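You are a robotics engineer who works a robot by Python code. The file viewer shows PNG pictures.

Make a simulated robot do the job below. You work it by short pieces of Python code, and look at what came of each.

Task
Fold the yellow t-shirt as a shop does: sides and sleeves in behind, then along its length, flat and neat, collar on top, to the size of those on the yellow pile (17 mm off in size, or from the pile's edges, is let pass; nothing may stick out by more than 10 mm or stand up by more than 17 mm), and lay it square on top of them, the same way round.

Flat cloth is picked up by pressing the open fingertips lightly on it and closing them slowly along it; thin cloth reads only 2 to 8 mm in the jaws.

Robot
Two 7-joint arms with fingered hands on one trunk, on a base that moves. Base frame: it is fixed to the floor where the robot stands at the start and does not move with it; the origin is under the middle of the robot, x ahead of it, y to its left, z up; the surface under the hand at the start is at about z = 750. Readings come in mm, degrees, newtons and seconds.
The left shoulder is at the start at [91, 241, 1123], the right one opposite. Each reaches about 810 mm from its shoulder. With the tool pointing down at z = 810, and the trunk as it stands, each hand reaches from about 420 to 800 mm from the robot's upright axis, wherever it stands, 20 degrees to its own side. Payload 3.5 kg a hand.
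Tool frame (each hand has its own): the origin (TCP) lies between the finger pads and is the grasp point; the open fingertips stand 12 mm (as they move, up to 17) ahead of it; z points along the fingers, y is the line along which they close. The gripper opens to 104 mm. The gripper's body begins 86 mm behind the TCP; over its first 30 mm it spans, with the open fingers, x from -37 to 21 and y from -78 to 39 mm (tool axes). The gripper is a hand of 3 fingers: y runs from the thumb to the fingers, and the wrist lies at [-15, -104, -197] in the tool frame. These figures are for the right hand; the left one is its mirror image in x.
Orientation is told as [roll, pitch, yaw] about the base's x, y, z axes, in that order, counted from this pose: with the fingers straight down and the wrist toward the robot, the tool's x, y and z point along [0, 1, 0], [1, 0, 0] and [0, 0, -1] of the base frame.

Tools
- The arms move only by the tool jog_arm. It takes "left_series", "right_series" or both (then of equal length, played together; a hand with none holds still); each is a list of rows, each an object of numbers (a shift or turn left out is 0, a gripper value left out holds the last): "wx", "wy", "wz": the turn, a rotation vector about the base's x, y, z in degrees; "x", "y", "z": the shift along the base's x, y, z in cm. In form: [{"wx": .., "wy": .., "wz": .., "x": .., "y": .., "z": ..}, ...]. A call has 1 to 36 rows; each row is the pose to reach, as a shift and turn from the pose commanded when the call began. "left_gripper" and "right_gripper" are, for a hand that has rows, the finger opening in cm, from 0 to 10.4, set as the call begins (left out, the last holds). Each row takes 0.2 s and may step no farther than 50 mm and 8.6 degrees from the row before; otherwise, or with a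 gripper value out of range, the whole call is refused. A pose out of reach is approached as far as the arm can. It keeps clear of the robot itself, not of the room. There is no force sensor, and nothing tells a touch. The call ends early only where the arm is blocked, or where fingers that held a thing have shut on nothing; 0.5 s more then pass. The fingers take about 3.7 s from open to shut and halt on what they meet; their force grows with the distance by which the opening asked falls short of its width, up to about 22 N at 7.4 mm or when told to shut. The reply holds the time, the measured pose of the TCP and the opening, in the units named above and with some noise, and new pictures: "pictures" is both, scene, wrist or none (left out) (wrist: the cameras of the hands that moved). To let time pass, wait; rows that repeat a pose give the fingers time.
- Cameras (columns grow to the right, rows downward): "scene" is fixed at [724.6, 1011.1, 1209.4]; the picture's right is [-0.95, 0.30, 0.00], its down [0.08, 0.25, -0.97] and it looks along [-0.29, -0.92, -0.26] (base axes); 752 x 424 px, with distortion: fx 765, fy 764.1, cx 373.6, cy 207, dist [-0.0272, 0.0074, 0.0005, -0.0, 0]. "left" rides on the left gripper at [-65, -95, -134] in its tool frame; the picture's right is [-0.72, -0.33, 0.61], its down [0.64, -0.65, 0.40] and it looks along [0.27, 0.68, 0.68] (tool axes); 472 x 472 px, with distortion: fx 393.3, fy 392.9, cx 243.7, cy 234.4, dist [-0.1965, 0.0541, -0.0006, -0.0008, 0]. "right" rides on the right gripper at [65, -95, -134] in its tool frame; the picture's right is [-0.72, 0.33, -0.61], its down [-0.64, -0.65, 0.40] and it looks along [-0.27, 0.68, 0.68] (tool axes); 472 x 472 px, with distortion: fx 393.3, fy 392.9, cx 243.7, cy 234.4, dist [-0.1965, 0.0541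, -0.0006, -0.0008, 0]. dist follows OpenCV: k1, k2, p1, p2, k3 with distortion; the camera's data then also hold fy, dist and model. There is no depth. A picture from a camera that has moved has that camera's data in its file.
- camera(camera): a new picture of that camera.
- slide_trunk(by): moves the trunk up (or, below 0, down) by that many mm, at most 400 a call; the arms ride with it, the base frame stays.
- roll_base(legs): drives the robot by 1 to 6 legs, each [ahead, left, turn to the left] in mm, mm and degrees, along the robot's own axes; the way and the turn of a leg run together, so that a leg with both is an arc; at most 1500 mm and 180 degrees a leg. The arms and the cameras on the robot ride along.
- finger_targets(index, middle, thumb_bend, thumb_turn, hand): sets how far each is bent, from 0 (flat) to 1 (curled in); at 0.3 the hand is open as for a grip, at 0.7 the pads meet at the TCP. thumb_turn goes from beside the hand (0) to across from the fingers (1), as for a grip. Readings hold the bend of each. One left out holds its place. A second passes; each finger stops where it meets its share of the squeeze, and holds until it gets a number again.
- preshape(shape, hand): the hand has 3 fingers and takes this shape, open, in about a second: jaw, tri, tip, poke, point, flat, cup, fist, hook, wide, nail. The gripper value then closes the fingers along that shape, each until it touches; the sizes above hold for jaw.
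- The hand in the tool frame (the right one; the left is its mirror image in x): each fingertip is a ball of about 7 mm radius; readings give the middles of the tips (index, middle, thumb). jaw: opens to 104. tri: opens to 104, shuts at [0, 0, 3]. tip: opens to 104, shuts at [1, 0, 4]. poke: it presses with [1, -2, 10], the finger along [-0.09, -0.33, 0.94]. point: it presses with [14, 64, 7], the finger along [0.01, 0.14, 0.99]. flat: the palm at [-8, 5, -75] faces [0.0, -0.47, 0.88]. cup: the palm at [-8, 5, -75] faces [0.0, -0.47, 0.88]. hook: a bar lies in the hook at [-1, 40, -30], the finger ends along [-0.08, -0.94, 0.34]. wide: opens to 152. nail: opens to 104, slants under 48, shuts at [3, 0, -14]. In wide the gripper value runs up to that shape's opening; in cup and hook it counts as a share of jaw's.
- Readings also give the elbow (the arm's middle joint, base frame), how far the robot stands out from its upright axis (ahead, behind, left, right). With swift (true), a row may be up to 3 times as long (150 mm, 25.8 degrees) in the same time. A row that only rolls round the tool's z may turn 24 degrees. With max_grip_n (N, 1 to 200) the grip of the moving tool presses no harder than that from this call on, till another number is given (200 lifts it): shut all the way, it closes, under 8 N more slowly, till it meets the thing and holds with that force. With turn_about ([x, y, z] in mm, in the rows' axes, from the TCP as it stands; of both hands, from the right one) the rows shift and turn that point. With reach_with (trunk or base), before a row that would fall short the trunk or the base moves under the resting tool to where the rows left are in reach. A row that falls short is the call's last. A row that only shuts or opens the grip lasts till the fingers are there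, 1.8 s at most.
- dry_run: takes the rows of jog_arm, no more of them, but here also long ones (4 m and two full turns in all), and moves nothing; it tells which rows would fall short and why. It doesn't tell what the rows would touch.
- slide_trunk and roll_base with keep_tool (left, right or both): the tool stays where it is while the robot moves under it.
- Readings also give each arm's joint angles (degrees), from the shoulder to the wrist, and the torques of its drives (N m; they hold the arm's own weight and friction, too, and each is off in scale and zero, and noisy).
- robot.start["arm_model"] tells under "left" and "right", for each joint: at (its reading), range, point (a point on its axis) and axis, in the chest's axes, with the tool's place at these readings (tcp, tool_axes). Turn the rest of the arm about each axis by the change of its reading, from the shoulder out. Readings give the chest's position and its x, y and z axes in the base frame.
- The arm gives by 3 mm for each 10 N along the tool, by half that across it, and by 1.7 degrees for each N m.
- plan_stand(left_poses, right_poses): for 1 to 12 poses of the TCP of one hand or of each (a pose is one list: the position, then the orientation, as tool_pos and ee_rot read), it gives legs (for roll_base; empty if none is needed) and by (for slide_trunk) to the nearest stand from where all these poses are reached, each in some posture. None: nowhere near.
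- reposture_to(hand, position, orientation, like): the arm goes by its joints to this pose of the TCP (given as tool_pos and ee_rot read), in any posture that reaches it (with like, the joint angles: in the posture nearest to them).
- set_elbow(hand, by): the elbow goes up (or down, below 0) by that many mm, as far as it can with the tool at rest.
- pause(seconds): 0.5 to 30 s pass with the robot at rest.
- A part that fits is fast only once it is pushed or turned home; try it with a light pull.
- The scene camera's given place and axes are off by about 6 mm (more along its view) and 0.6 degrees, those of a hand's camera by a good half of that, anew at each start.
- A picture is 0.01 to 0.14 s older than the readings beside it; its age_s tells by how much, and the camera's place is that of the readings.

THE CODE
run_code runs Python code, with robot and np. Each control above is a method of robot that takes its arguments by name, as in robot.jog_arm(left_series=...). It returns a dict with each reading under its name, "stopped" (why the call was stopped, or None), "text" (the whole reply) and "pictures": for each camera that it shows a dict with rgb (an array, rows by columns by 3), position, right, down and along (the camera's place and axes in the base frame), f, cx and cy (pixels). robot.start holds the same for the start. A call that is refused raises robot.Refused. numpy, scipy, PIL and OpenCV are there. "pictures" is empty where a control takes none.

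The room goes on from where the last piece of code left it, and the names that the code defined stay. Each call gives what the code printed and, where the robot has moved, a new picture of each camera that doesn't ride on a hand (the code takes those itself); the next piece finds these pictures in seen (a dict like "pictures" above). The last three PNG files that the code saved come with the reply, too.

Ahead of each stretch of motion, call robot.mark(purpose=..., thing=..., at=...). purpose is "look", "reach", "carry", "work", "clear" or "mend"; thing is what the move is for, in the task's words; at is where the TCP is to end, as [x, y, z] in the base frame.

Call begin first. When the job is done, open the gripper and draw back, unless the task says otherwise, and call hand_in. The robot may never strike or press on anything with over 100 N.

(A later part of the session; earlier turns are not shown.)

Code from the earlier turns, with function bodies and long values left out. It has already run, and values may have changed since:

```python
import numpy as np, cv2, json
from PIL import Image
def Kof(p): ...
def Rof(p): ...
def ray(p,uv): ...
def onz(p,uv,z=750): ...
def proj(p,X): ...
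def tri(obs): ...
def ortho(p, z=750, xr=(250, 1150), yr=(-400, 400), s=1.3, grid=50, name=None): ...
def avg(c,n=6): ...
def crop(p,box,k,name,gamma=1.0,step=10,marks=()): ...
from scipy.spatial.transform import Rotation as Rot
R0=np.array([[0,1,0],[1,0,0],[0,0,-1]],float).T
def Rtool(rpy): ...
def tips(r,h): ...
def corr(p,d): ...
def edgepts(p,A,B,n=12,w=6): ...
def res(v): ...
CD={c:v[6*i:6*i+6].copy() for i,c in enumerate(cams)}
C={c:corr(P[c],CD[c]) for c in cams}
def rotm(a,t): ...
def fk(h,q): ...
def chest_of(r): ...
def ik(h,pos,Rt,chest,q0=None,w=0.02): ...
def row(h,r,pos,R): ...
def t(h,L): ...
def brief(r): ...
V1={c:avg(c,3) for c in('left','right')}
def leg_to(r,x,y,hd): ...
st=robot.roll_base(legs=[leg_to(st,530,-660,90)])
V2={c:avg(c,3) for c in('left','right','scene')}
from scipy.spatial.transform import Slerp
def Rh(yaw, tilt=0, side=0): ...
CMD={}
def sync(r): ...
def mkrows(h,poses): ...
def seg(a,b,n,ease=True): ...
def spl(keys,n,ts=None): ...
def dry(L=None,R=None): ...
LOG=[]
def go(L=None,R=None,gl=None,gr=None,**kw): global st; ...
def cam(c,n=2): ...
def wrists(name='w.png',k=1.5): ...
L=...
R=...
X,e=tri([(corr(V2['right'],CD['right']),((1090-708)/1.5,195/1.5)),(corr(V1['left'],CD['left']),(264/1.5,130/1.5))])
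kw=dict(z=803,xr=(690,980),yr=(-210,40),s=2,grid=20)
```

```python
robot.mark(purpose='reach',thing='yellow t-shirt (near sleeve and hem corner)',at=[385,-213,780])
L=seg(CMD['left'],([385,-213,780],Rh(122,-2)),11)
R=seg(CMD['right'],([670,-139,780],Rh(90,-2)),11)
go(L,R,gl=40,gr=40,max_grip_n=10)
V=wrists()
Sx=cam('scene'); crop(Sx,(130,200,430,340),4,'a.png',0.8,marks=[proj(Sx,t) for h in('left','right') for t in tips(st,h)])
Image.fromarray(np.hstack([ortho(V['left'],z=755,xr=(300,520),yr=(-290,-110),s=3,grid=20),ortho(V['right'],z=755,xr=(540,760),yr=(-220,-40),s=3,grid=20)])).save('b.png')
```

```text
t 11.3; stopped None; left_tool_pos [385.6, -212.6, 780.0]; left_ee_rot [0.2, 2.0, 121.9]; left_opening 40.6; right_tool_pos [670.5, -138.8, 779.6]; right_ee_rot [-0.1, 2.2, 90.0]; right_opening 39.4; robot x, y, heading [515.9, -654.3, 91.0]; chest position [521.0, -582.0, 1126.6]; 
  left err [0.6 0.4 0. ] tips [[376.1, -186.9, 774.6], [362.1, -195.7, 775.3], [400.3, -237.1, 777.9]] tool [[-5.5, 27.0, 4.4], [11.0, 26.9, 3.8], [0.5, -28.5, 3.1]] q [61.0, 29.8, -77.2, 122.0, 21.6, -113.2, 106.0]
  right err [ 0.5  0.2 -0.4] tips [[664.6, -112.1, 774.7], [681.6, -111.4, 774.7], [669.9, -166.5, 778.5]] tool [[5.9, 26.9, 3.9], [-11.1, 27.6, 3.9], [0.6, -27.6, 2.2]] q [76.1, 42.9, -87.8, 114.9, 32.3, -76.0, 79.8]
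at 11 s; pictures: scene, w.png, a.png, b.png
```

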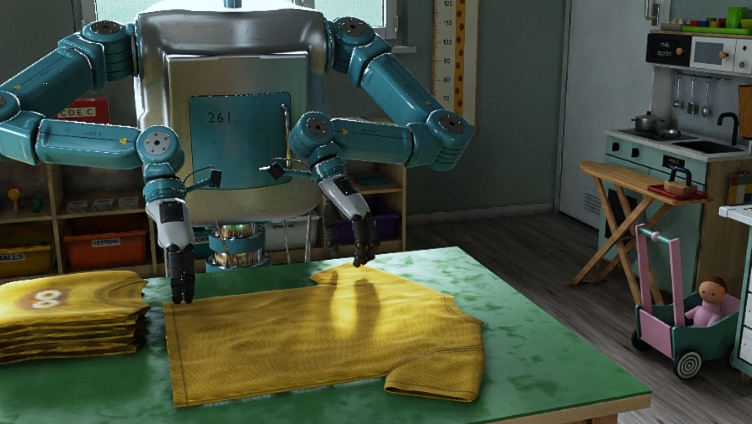

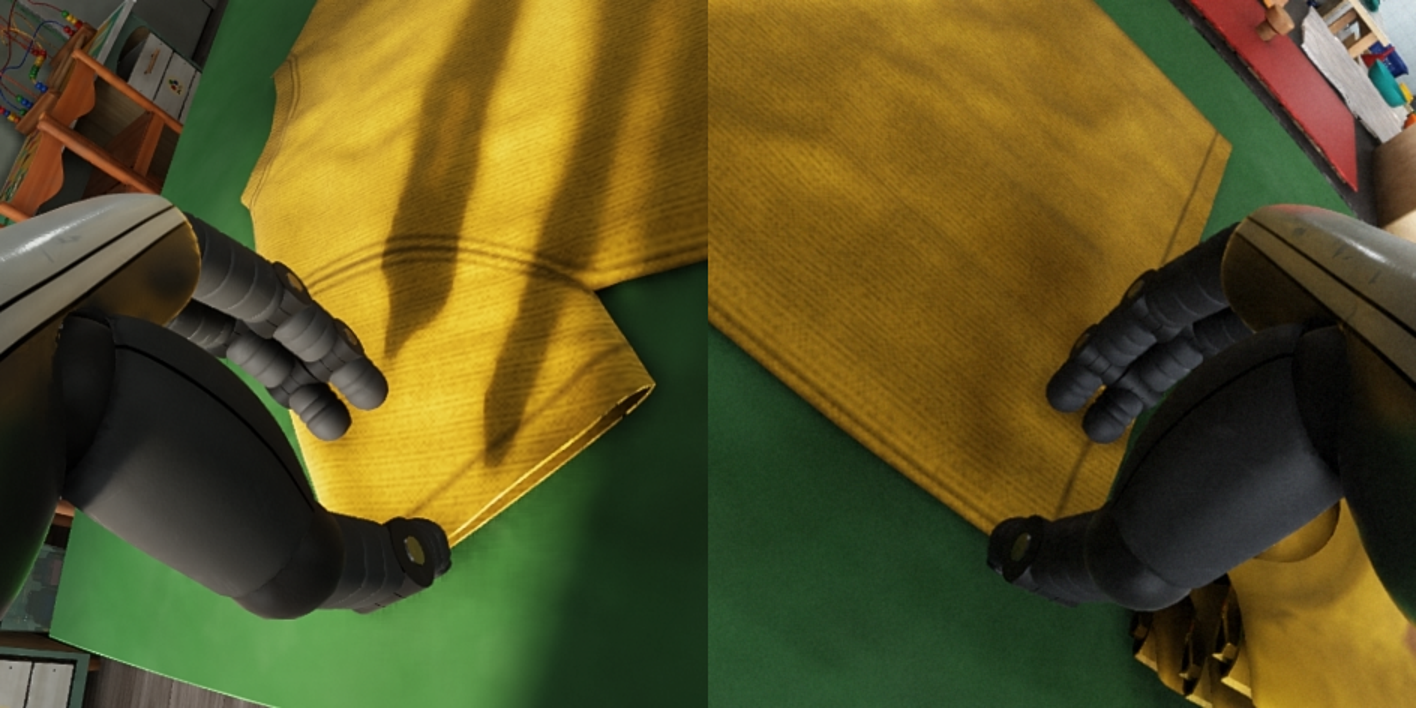

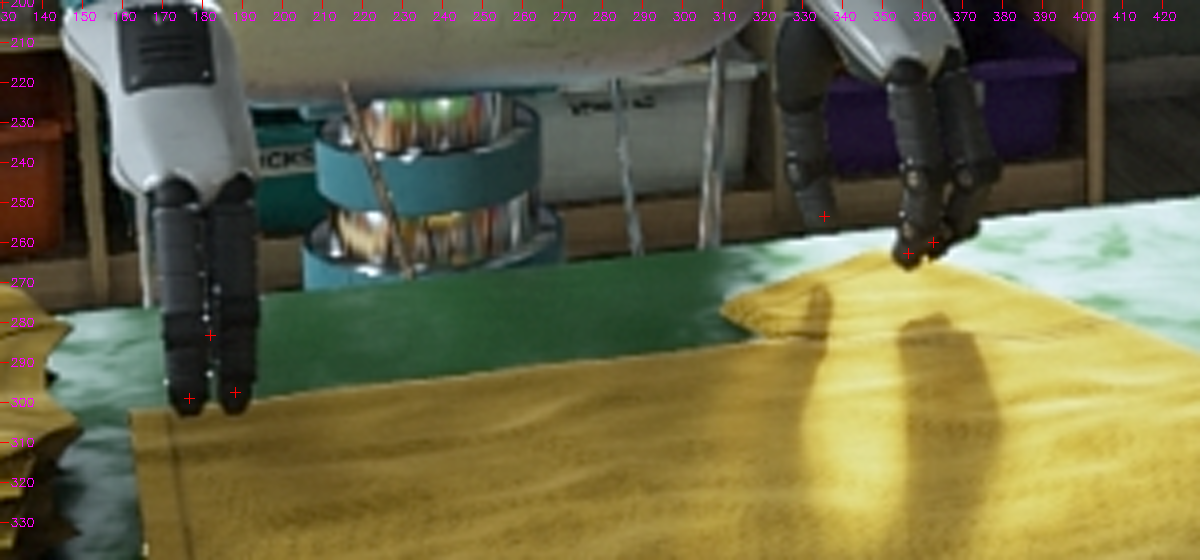

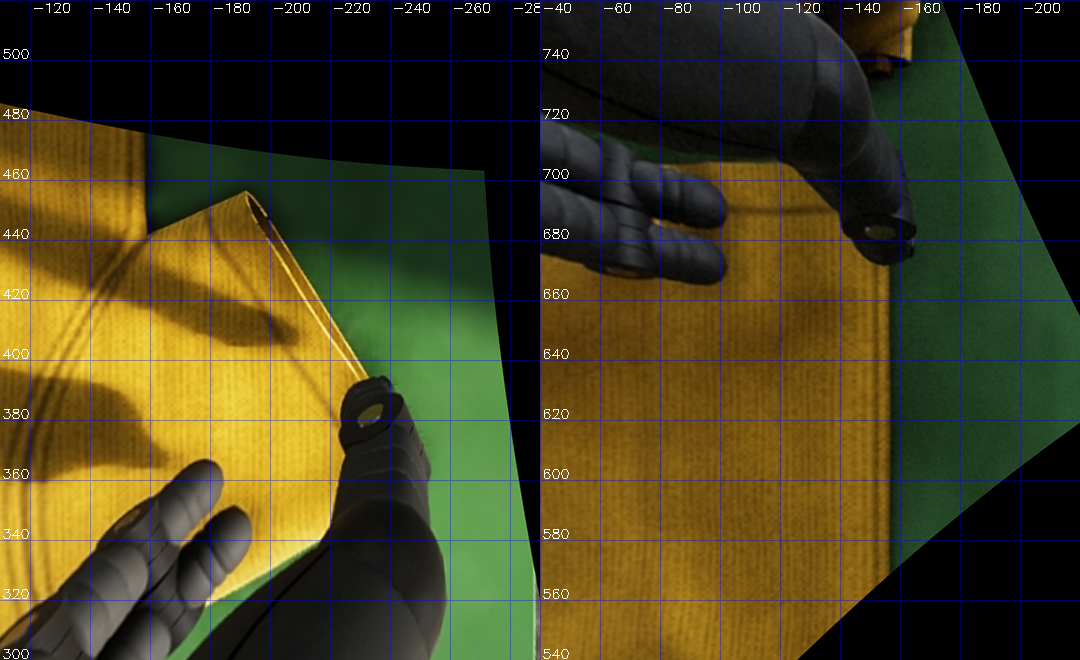

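```python
L=seg(CMD['left'],([384.5,-213.5,761],Rh(122,3.5)),4)
R=seg(CMD['right'],([670,-140,761],Rh(90,3.5)),4)
go(L,R)
print(st['left_joint torques'],LOG[-2]['left_joint torques']); print(st['right_joint torques'],LOG[-2]['right_joint torques'])
V=wrists()
```

```text
t 12.6; stopped None; left_tool_pos [385.1, -213.0, 763.4]; left_ee_rot [0.0, -3.1, 121.9]; left_opening 40.9; right_tool_pos [670.3, -139.8, 763.8]; right_ee_rot [0.1, -3.5, 90.0]; right_opening 39.7; robot x, y, heading [515.9, -654.4, 91.0]; chest position [521.0, -582.9, 1127.0]; 
  left err [0.6 0.5 2.4] tips [[375.4, -187.0, 760.5], [361.5, -195.8, 761.1], [400.1, -237.5, 759.0]] tool [[-5.5, 27.0, 4.4], [11.0, 26.9, 3.8], [0.2, -28.9, 2.8]] q [60.5, 29.0, -83.1, 120.9, 14.6, -112.7, 109.1]
  right err [0.3 0.2 2.8] tips [[664.4, -112.7, 761.6], [681.4, -112.0, 761.6], [669.7, -167.2, 759.9]] tool [[5.9, 26.9, 3.9], [-11.1, 27.6, 3.9], [0.6, -27.6, 2.2]] q [72.1, 43.4, -89.6, 116.3, 21.2, -74.5, 84.3]
[7.46, 0.02, 5.03, 1.5, -0.19, -0.05, -0.09] [9.05, -0.12, 6.49, 2.37, -0.46, -0.06, -0.06]
[8.49, 1.72, 3.49, 1.91, -0.08, 0.04, 0.06] [11.72, 1.82, 5.52, 1.74, -0.4, 0.25, 0.02]
at 13 s; pictures: scene, w.png
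```

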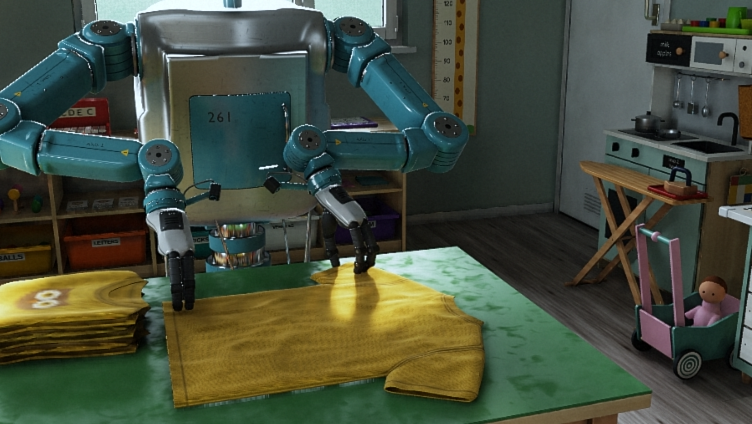

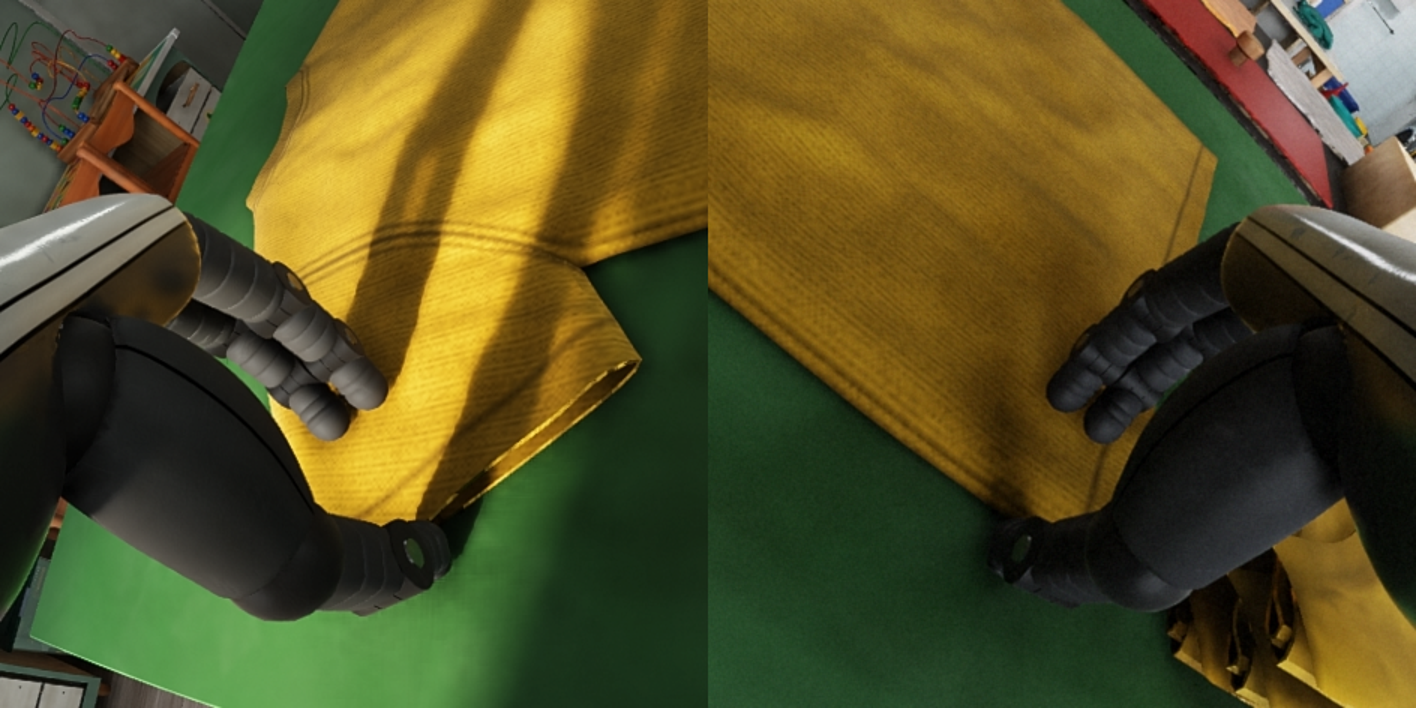

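```python
def fwd(yaw): return np.array([np.cos(np.radians(yaw)),np.sin(np.radians(yaw)),0])
def line(h,d,n,hold=0,R=None):
    a=CMD[h]; s=seg(a,(a[0]+np.array(d,float),a[1] if R is None else R),n,ease=False); return s+[s[-1]]*hold
robot.mark(purpose='reach',thing='yellow t-shirt (pinch near sleeve and hem corner)',at=[374,-197,763])
go(line('left',fwd(122)*11+[0,0,1.5],4),line('right',fwd(90)*11+[0,0,1.7],4),gl=18,gr=18)
V=wrists()
```

```text
t 14.0; stopped None; left_tool_pos [379.3, -204.3, 762.5]; left_ee_rot [0.1, -3.2, 121.9]; left_opening 17.4; right_tool_pos [670.1, -128.4, 762.6]; right_ee_rot [0.1, -3.5, 89.9]; right_opening 17.4; robot x, y, heading [515.9, -654.3, 91.0]; chest position [521.0, -582.2, 1126.8]; 
  left err [ 0.6 -0.1  0. ] tips [[379.1, -192.4, 761.0], [362.5, -198.4, 761.7], [383.5, -209.9, 762.4]] tool [[-6.1, 10.1, 2.1], [11.2, 13.8, 1.6], [-0.6, -7.0, -0.3]] q [60.9, 29.8, -82.6, 119.9, 15.0, -111.3, 108.0]
  right err [ 0.1  0.6 -0.1] tips [[664.4, -118.0, 760.8], [681.2, -115.5, 761.6], [669.7, -135.5, 762.5]] tool [[5.7, 10.3, 2.4], [-11.1, 12.8, 1.8], [0.4, -7.1, -0.3]] q [72.5, 42.6, -89.1, 113.9, 22.0, -73.3, 83.2]
at 14 s; pictures: scene, w.png
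```

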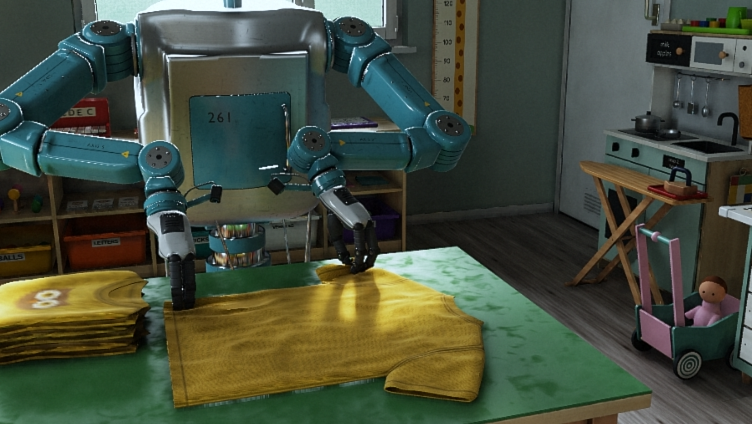

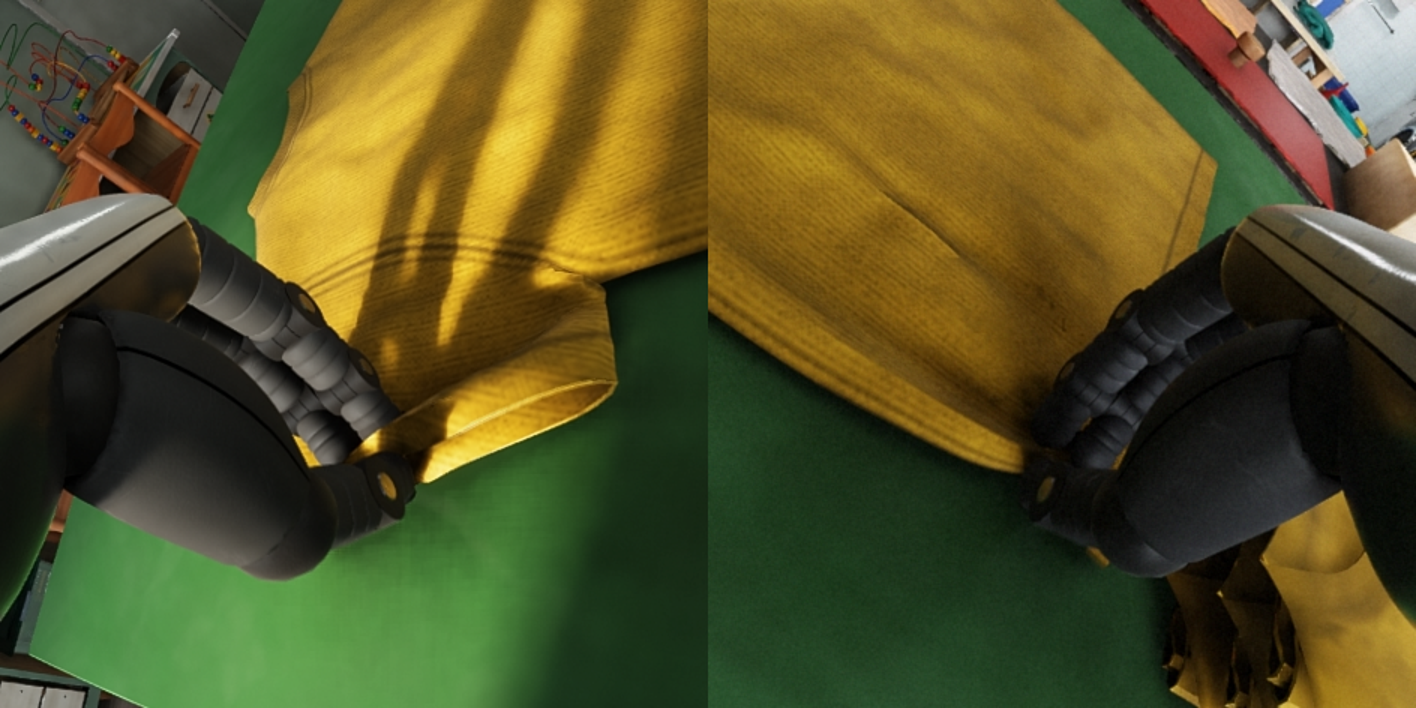

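```python
go(line('left',fwd(122)*2,2,1),line('right',fwd(90)*2,2,1),gl=0,gr=0)
V=wrists()
print(st['left_bend'],st['right_bend'])
```

```text
t 16.2; stopped None; left_tool_pos [378.2, -202.0, 762.9]; left_ee_rot [0.1, -3.2, 121.9]; left_opening 9.3; right_tool_pos [670.8, -126.8, 763.2]; right_ee_rot [0.1, -3.5, 89.9]; right_opening 9.9; robot x, y, heading [515.9, -654.3, 91.0]; chest position [521.0, -582.1, 1126.8]; 
  left err [0.6 0.5 0.4] tips [[378.5, -192.3, 760.6], [365.4, -200.8, 761.2], [381.4, -207.7, 761.4]] tool [[-5.4, 7.9, 2.7], [10.2, 7.7, 2.2], [0.3, -6.6, 1.1]] q [61.1, 30.0, -82.4, 119.7, 15.1, -110.9, 107.7]
  right err [0.8 0.2 0.5] tips [[665.0, -118.7, 760.5], [681.2, -117.8, 760.5], [670.7, -133.7, 761.8]] tool [[5.8, 7.9, 3.2], [-10.4, 8.8, 3.2], [0.1, -7.0, 1.0]] q [72.6, 42.6, -89.0, 113.6, 22.2, -73.1, 83.0]
[0.7, 0.7, 0.67, 1.0] [0.7, 0.69, 0.67, 1.0]
at 16 s; pictures: scene, w.png
```

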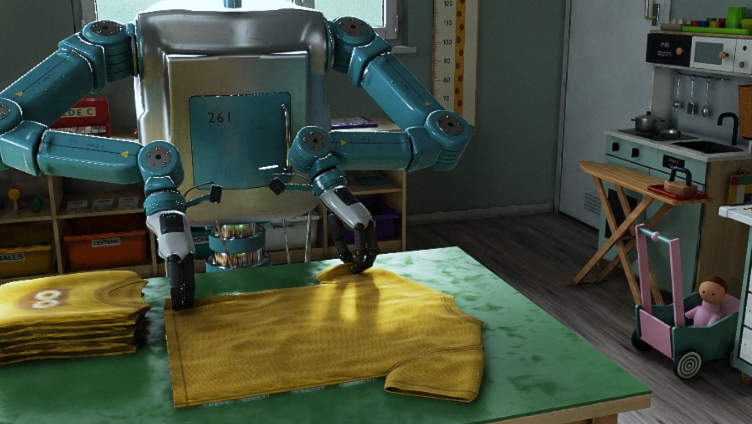

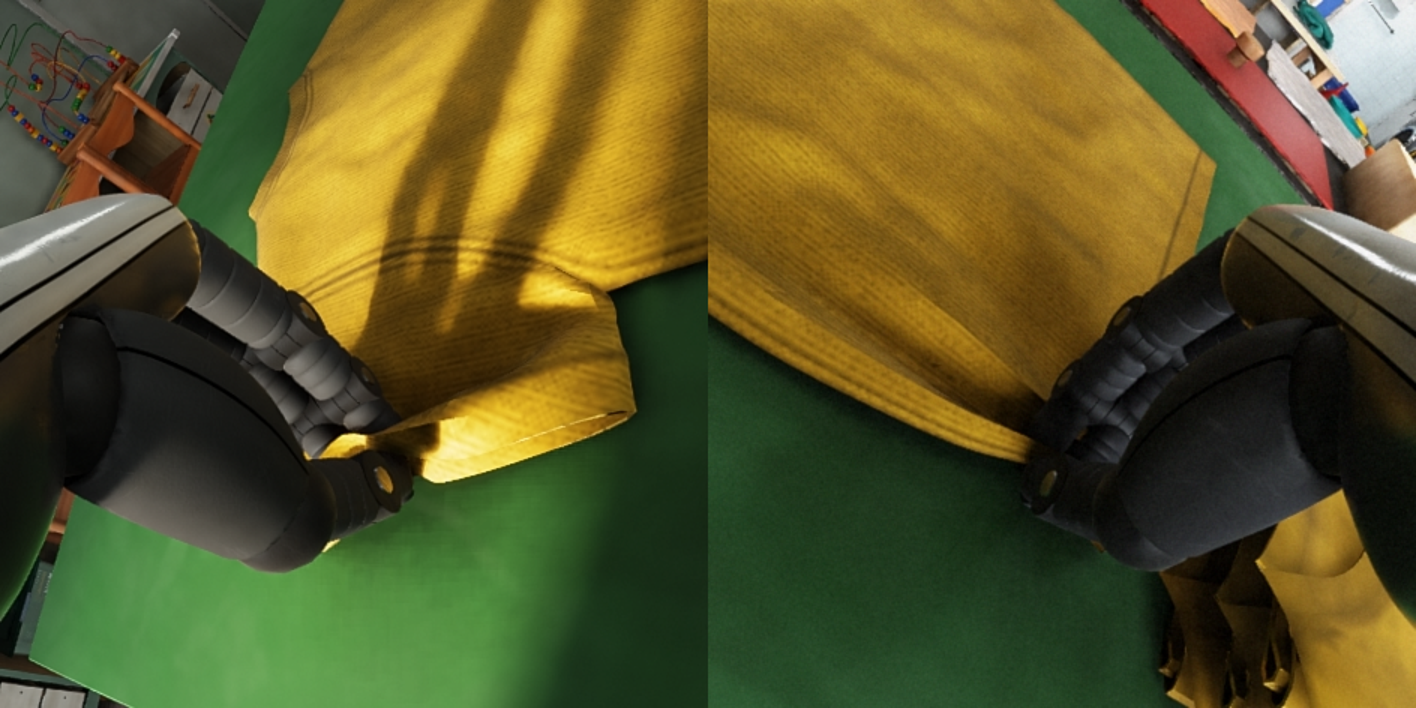

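```python
Vg=V
def arc(p0,p1,hgt,y0,y1,t0,t1,us):
    p0=np.array(p0,float);p1=np.array(p1,float); out=[]
    for u in us:
        s=(1-np.cos(np.pi*u))/2; p=p0*(1-s)+p1*s; p[2]+=hgt*np.sin(np.pi*u)
        out.append((p,Rh(y0+(y1-y0)*s,t0+(t1-t0)*u)))
    return out
aL=(CMD['left'][0].copy(),[378,40,776],95,122,60,3.5,-6); aR=(CMD['right'][0].copy(),[670,-35,774],34,90,90,3.5,-12)
us=np.linspace(0,0.5,9)[1:]
robot.mark(purpose='work',thing='yellow t-shirt (fold near side in)',at=[378,40,776])
go(arc(*aL,us),arc(*aR,us))
V=wrists(); Sx=cam('scene'); crop(Sx,(130,170,500,420),4,'a.png',0.8)
```

```text
t 18.6; stopped None; left_tool_pos [377.7, -80.6, 864.3]; left_ee_rot [-0.2, 1.4, 91.0]; left_opening 7.0; right_tool_pos [670.5, -80.5, 803.1]; right_ee_rot [0.2, 4.2, 89.9]; right_opening 9.3; robot x, y, heading [515.9, -654.4, 91.0]; chest position [521.0, -582.6, 1128.0]; 
  left err [-0.1  0.6  0. ] tips [[383.6, -72.3, 861.2], [367.1, -73.8, 861.8], [378.9, -85.4, 863.5]] tool [[-6.0, 8.3, 2.9], [10.5, 7.0, 2.3], [-1.1, -4.8, 0.9]] q [76.8, 34.6, -69.7, 104.9, 39.7, -84.4, 63.9]
  right err [0.5 0.5 0.8] tips [[664.0, -71.6, 799.2], [680.9, -72.0, 799.2], [669.8, -87.5, 802.4]] tool [[6.5, 9.2, 3.3], [-10.4, 8.8, 3.2], [0.7, -6.9, 1.2]] q [81.0, 38.3, -85.0, 101.1, 42.2, -72.2, 70.0]
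at 19 s; pictures: scene, w.png, a.png
```

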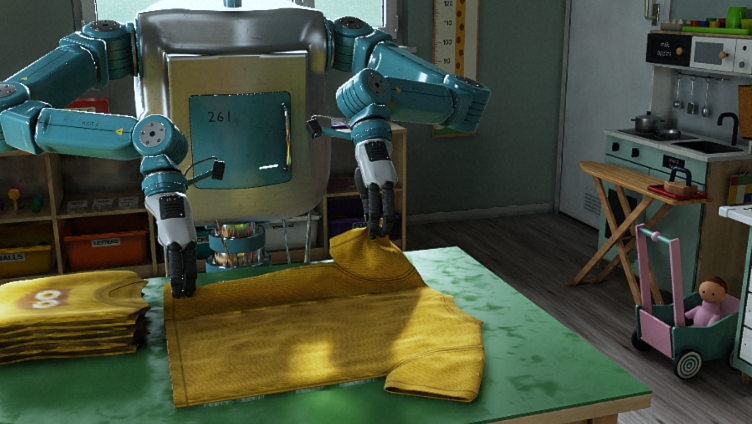

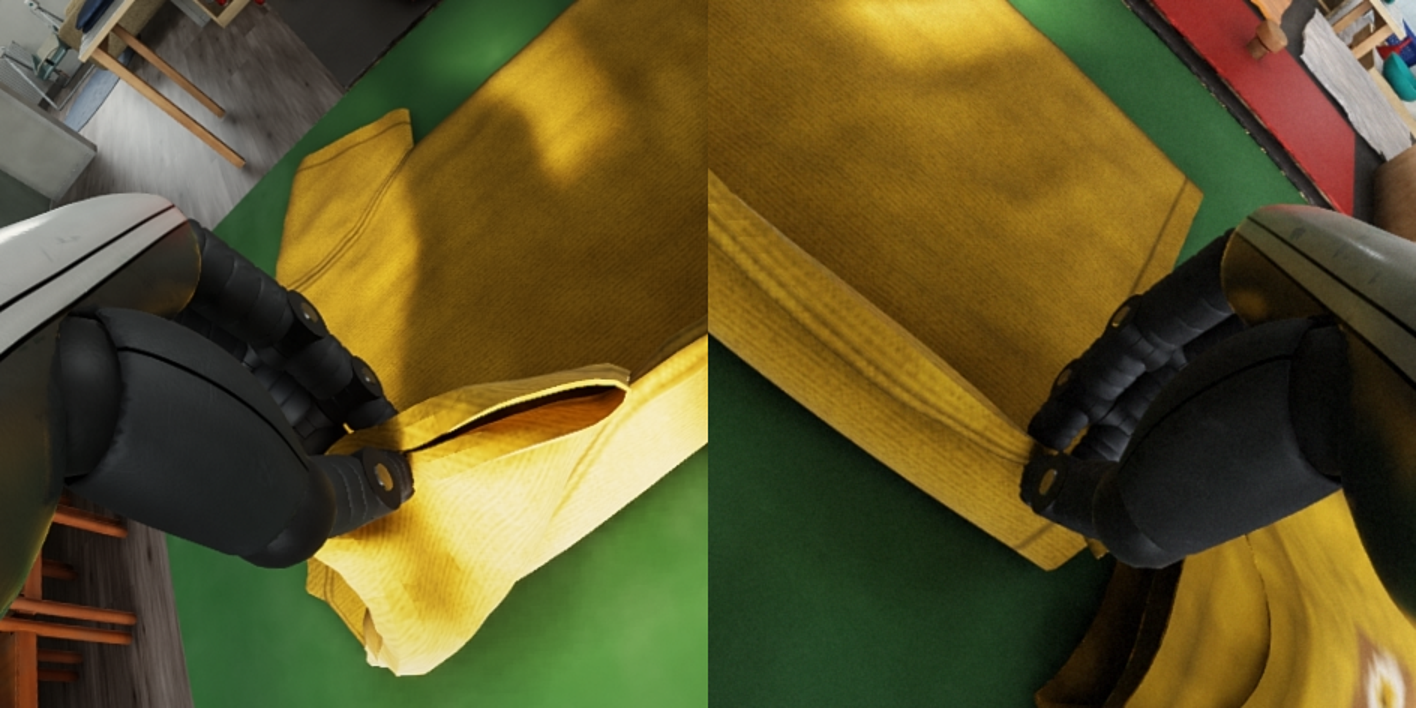

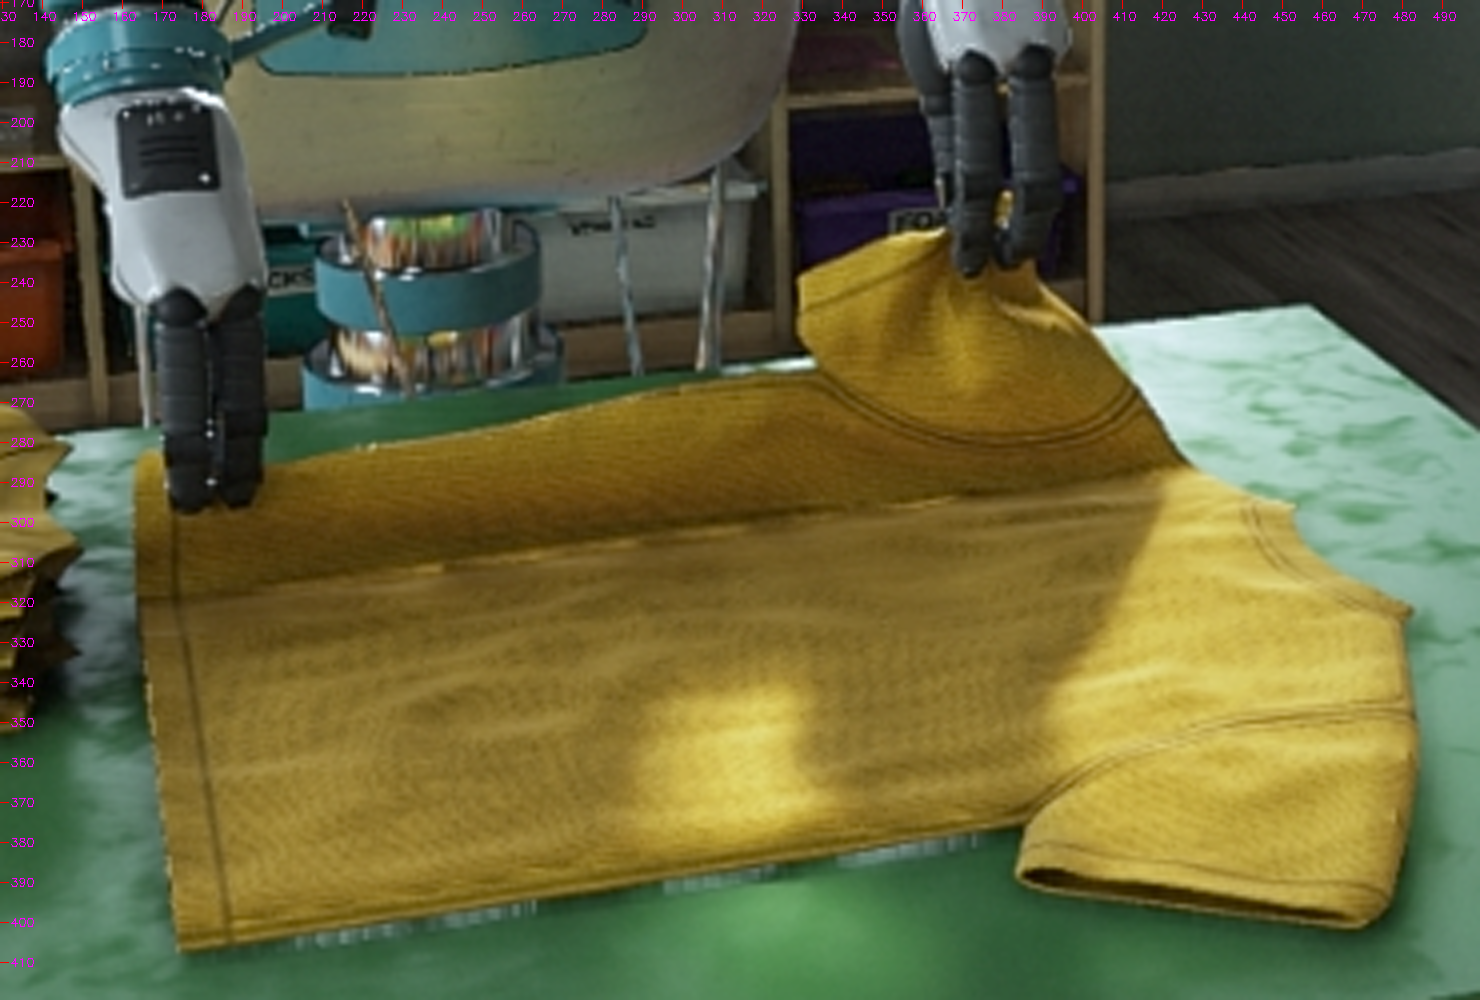

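```python
for uv in [(170,319),(260,307),(340,297),(420,287)]: print(onz(Sx,uv,755).round(1))
aL2=(CMD['left'][0]*[1,0,0]+[0,-81-128,763],[378,47,778],93,122,60,3.5,-6); aR2=(CMD['right'][0]*[1,0,0]+[0,-81-54,763],[670,-27,776],33,90,90,3.5,-12)
us=np.linspace(0.5,0.94,8)[1:]
go(arc(*aL2,us),arc(*aR2,us))
V=wrists(); Sx=cam('scene'); crop(Sx,(130,170,500,420),4,'a.png',0.8)
kw=dict(z=757,xr=(220,740),yr=(-140,300),s=1.1,grid=20)
Image.fromarray(np.hstack([ortho(V['left'],**kw),ortho(V['right'],**kw),ortho(Sx,**kw)])).save('b.png')
```

```text
[694.6 -84.2 755. ]
[559.4 -89.8 755. ]
[431.2 -92.2 755. ]
[294.5 -94.6 755. ]
t 20.6; stopped None; left_tool_pos [377.9, 44.9, 795.2]; left_ee_rot [-0.1, 5.4, 60.5]; left_opening 7.0; right_tool_pos [670.0, -27.9, 782.3]; right_ee_rot [0.3, 10.9, 90.0]; right_opening 9.3; robot x, y, heading [515.9, -654.3, 91.0]; chest position [520.8, -582.4, 1127.1]; 
  left err [-0.1  0.2 -0.1] tips [[387.1, 48.9, 791.5], [372.1, 55.9, 792.2], [376.5, 40.1, 794.8]] tool [[-6.0, 8.3, 2.9], [10.5, 7.0, 2.3], [-1.1, -4.8, 0.9]] q [81.1, 14.4, -68.0, 43.9, 67.2, -55.4, -4.8]
  right err [0.  0.1 0.2] tips [[664.2, -20.6, 778.2], [680.4, -19.9, 777.4], [669.3, -34.9, 782.4]] tool [[5.8, 7.9, 2.7], [-10.4, 8.8, 3.2], [0.7, -6.9, 1.2]] q [82.0, 28.7, -83.1, 77.3, 52.9, -67.3, 54.7]
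at 21 s; pictures: scene, w.png, a.png, b.png
```

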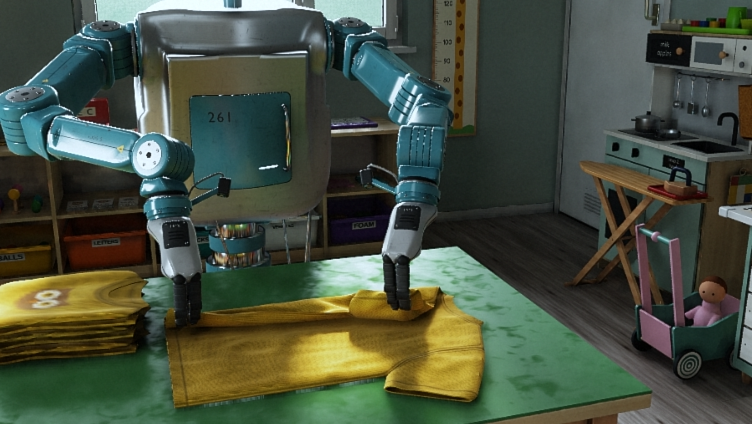

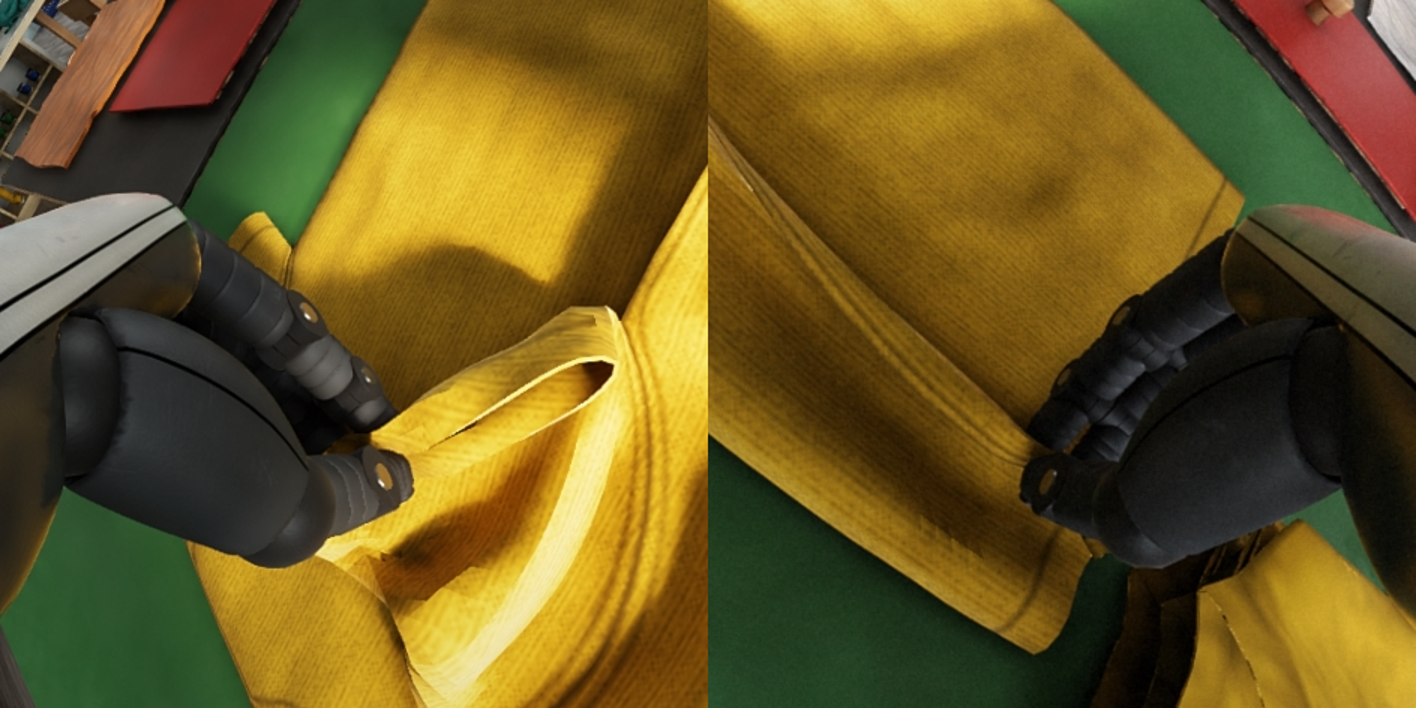

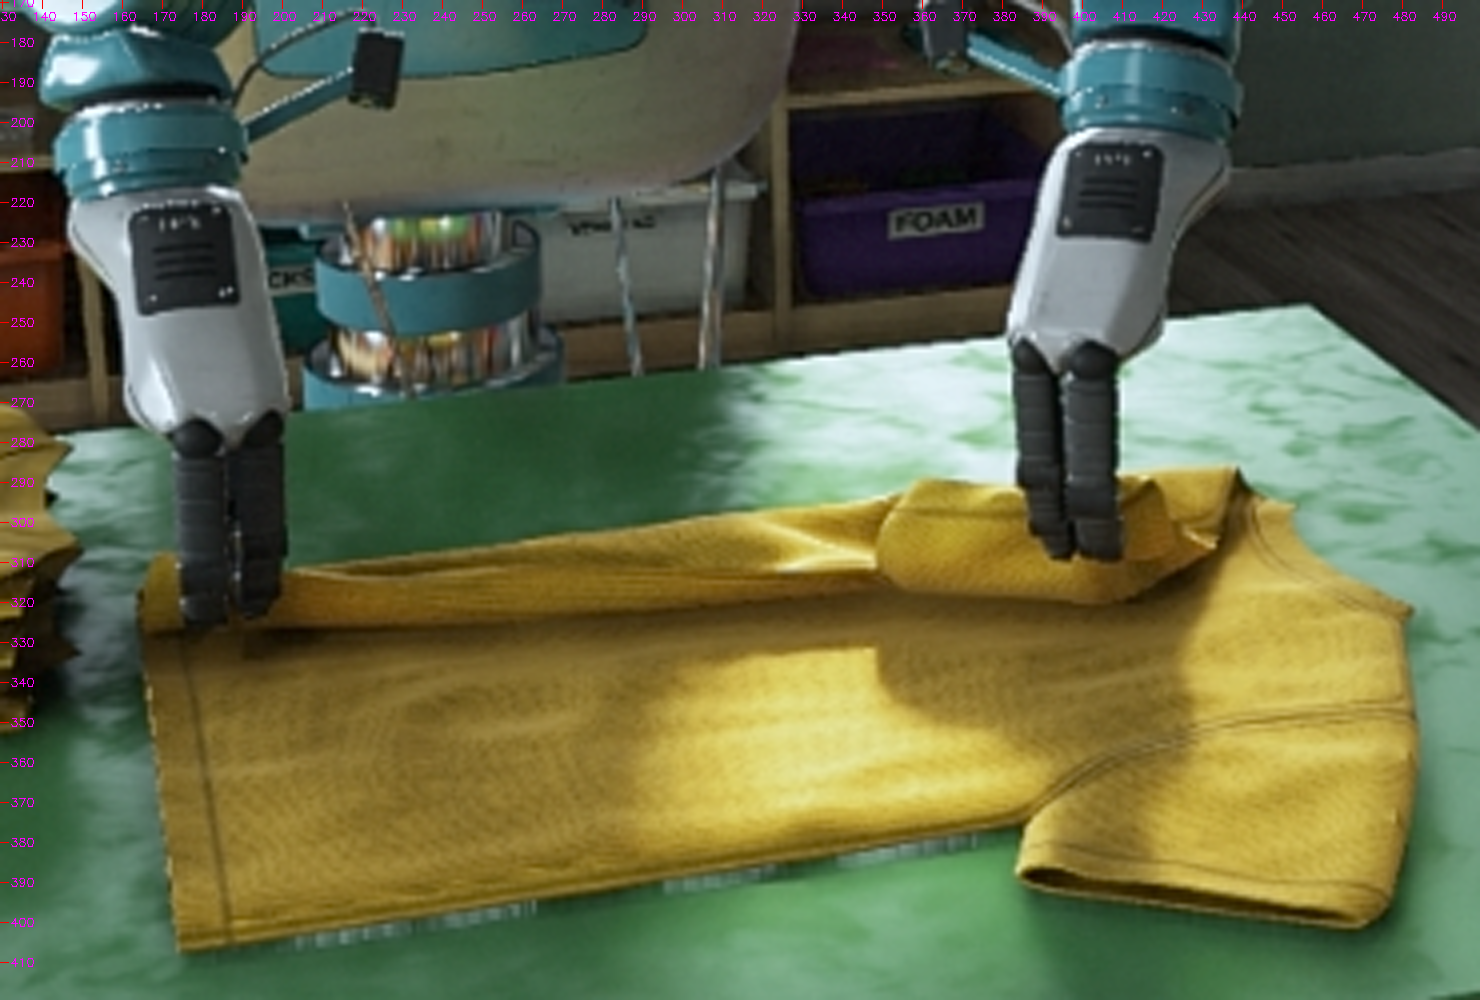

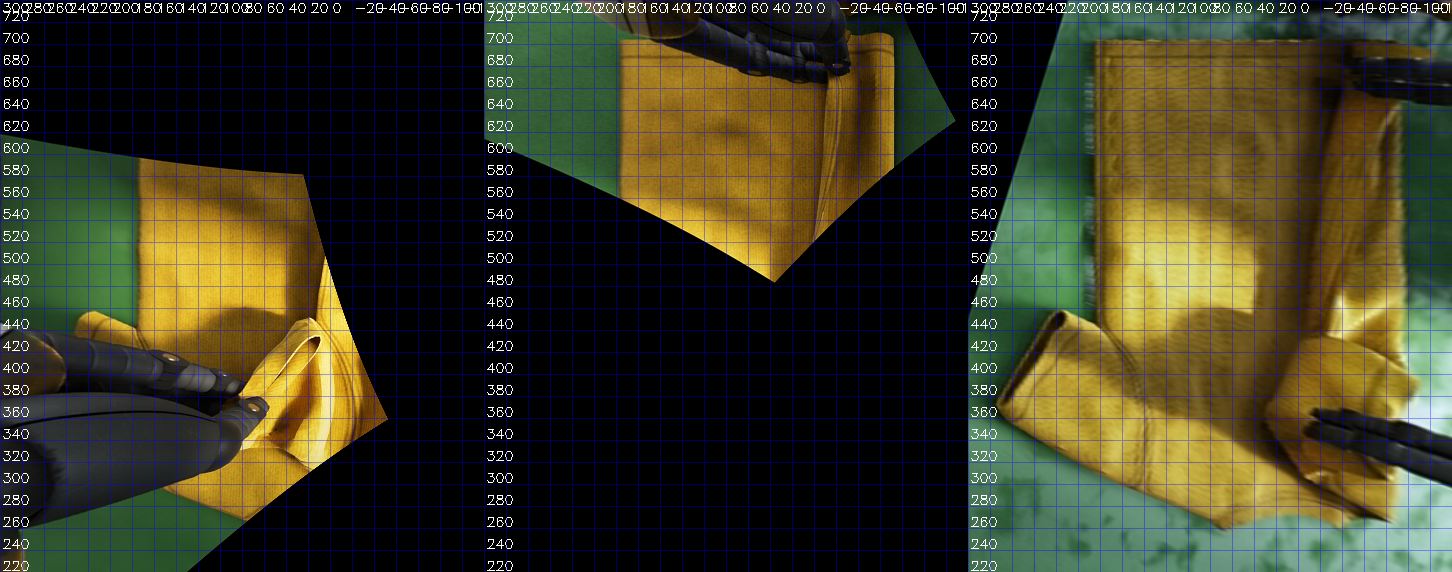

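```python
def ortho2(ps,z,xr,yr,s,name,grid=20):
    ims=[]
    for p in ps:
        im=ortho(p,z=z,xr=xr,yr=yr,s=s,grid=0); im=(255*(im/255.)**0.8).astype(np.uint8); ov=im.copy(); H,W=im.shape[:2]; lab=grid*(1 if grid*s>=38 else 2)
        for x in range(int(np.ceil(xr[0]/grid))*grid,xr[1]+1,grid): r=int(round((xr[1]-x)*s)); cv2.line(ov,(0,r),(W,r),(0,0,255),1)
        for y in range(int(np.ceil(yr[0]/grid))*grid,yr[1]+1,grid): c=int(round((yr[1]-y)*s)); cv2.line(ov,(c,0),(c,H),(0,0,255),1)
        im=cv2.addWeighted(im,0.72,ov,0.28,0)
        for x in range(int(np.ceil(xr[0]/lab))*lab,xr[1]+1,lab): cv2.putText(im,str(x),(2,int(round((xr[1]-x)*s))+4),0,0.4,(255,255,255),1)
        for y in range(int(np.ceil(yr[0]/lab))*lab,yr[1]+1,lab): cv2.putText(im,str(y),(int(round((yr[1]-y)*s))-12,12),0,0.4,(255,255,255),1)
        ims.append(im)
    Image.fromarray(np.hstack(ims)).save(name)
ortho2([V['right'],Sx],760,(240,730),(-120,120),2.2,'a.png')
for uv in [(438,287),(400,290),(350,295),(300,300),(250,306),(210,310)]:
    print(uv,[onz(Sx,uv,z).round().tolist() for z in(760,765,770)])
o,d=ray(V['right'],((1035-708)/1.5,655/1.5)); print([onz(V['right'],((1035-708)/1.5,655/1.5),z).round(1) for z in(754,758,762)])
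```

```text
(438, 287) [[271.0, -74.0, 760.0], [276.0, -62.0, 765.0], [281.0, -50.0, 770.0]]
(400, 290) [[335.0, -80.0, 760.0], [339.0, -68.0, 765.0], [343.0, -56.0, 770.0]]
(350, 295) [[417.0, -84.0, 760.0], [420.0, -71.0, 765.0], [424.0, -59.0, 770.0]]
(300, 300) [[497.0, -87.0, 760.0], [499.0, -75.0, 765.0], [502.0, -63.0, 770.0]]
(250, 306) [[575.0, -86.0, 760.0], [577.0, -74.0, 765.0], [578.0, -62.0, 770.0]]
(210, 310) [[635.0, -89.0, 760.0], [636.0, -77.0, 765.0], [637.0, -65.0, 770.0]]
[array([708. , -71.5, 754. ]), array([705.8, -72. , 758. ]), array([703.5, -72.5, 762. ])]
at 21 s; pictures: a.png
```

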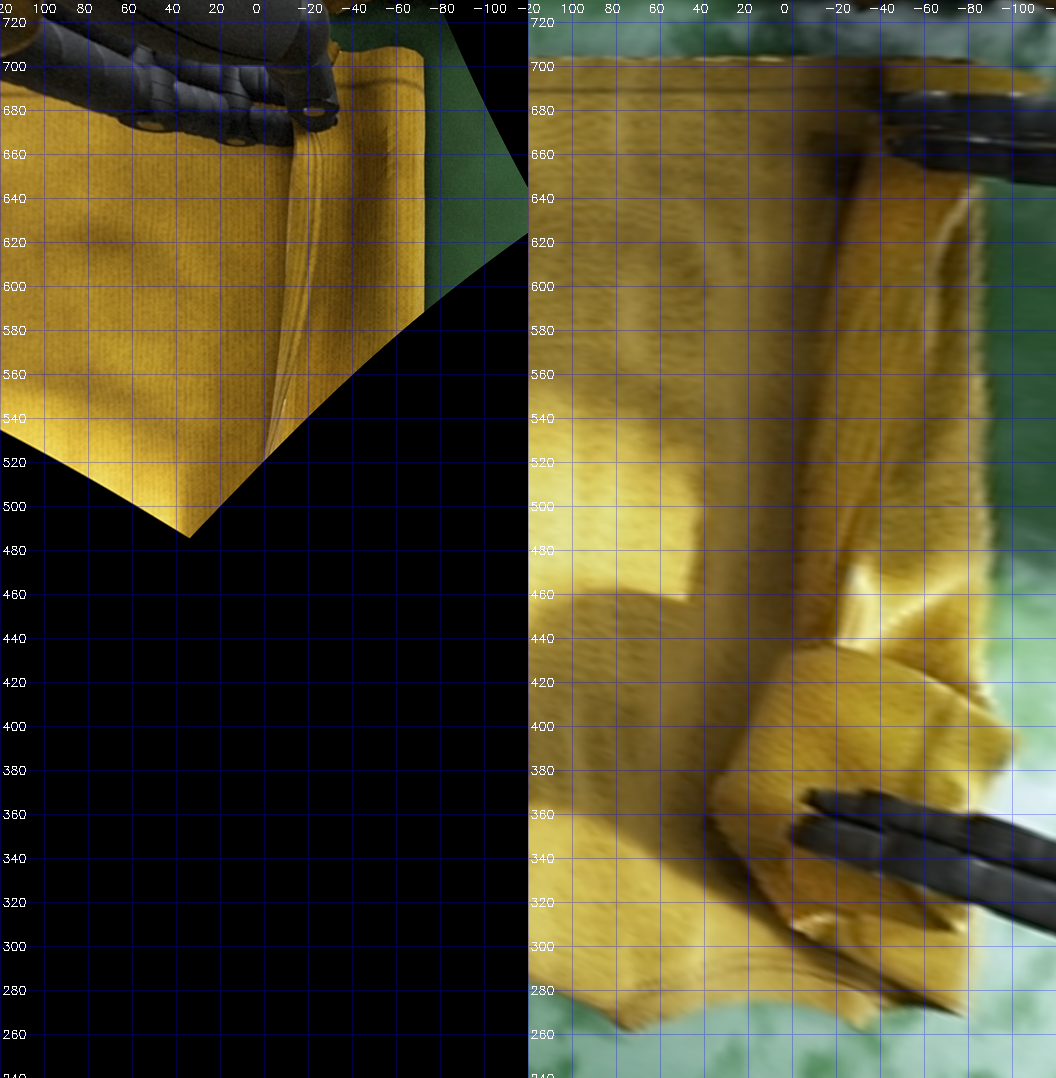

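```python
go(seg(CMD['left'],([378,46,775],Rh(60,-8)),3),seg(CMD['right'],([670,-29,773],Rh(90,-14)),3))
robot.mark(purpose='clear',thing='yellow t-shirt (near side)',at=[384,57,779])
go(line('left',fwd(60)*12+[0,0,3],6),line('right',fwd(90)*12+[0,0,4],6),gl=40,gr=40)
V=wrists(); Sx=cam('scene'); crop(Sx,(130,220,500,420),4,'a.png',0.8)
```

```text
t 21.6; stopped None; left_tool_pos [378.2, 46.3, 775.5]; left_ee_rot [-0.1, 7.9, 60.1]; left_opening 7.0; right_tool_pos [670.2, -28.8, 772.5]; right_ee_rot [-0.2, 14.1, 89.9]; right_opening 9.3; robot x, y, heading [515.9, -654.3, 91.0]; chest position [521.2, -582.0, 1127.1]; 
  left err [0.2 0.3 0.5] tips [[387.3, 50.1, 771.5], [372.4, 57.3, 772.2], [376.7, 41.5, 775.3]] tool [[-6.0, 8.3, 2.9], [10.5, 7.0, 2.3], [-1.1, -4.8, 0.9]] q [81.4, 9.1, -67.3, 32.9, 69.0, -54.8, -11.5]
  right err [ 0.2  0.2 -0.5] tips [[664.4, -21.8, 767.9], [680.6, -21.1, 767.3], [670.4, -36.3, 773.3]] tool [[5.8, 7.9, 2.7], [-10.4, 8.8, 3.2], [-0.2, -7.5, 1.1]] q [81.8, 26.6, -82.9, 72.8, 55.7, -68.1, 51.5]
t 23.6; stopped None; left_tool_pos [384.3, 56.5, 777.6]; left_ee_rot [-0.1, 7.9, 60.1]; left_opening 38.6; right_tool_pos [670.1, -16.5, 777.0]; right_ee_rot [-0.2, 14.0, 89.9]; right_opening 38.3; robot x, y, heading [515.9, -654.3, 91.0]; chest position [520.8, -582.2, 1127.3]; 
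  left err [ 0.3  0.1 -0.4] tips [[402.9, 75.8, 769.8], [388.3, 84.9, 770.3], [370.1, 32.0, 778.3]] tool [[-6.5, 26.8, 4.2], [10.7, 27.4, 3.5], [0.1, -28.1, 3.2]] q [85.2, 0.0, -65.7, 13.7, 73.8, -52.4, -22.6]
  right err [0.1 0.5 0. ] tips [[664.0, 8.7, 766.6], [680.5, 9.0, 766.9], [670.4, -44.5, 781.8]] tool [[6.2, 27.0, 4.0], [-10.3, 27.2, 3.7], [-0.3, -28.3, 2.1]] q [82.5, 24.8, -82.3, 68.6, 56.7, -67.6, 48.8]
at 24 s; pictures: scene, w.png, a.png
```

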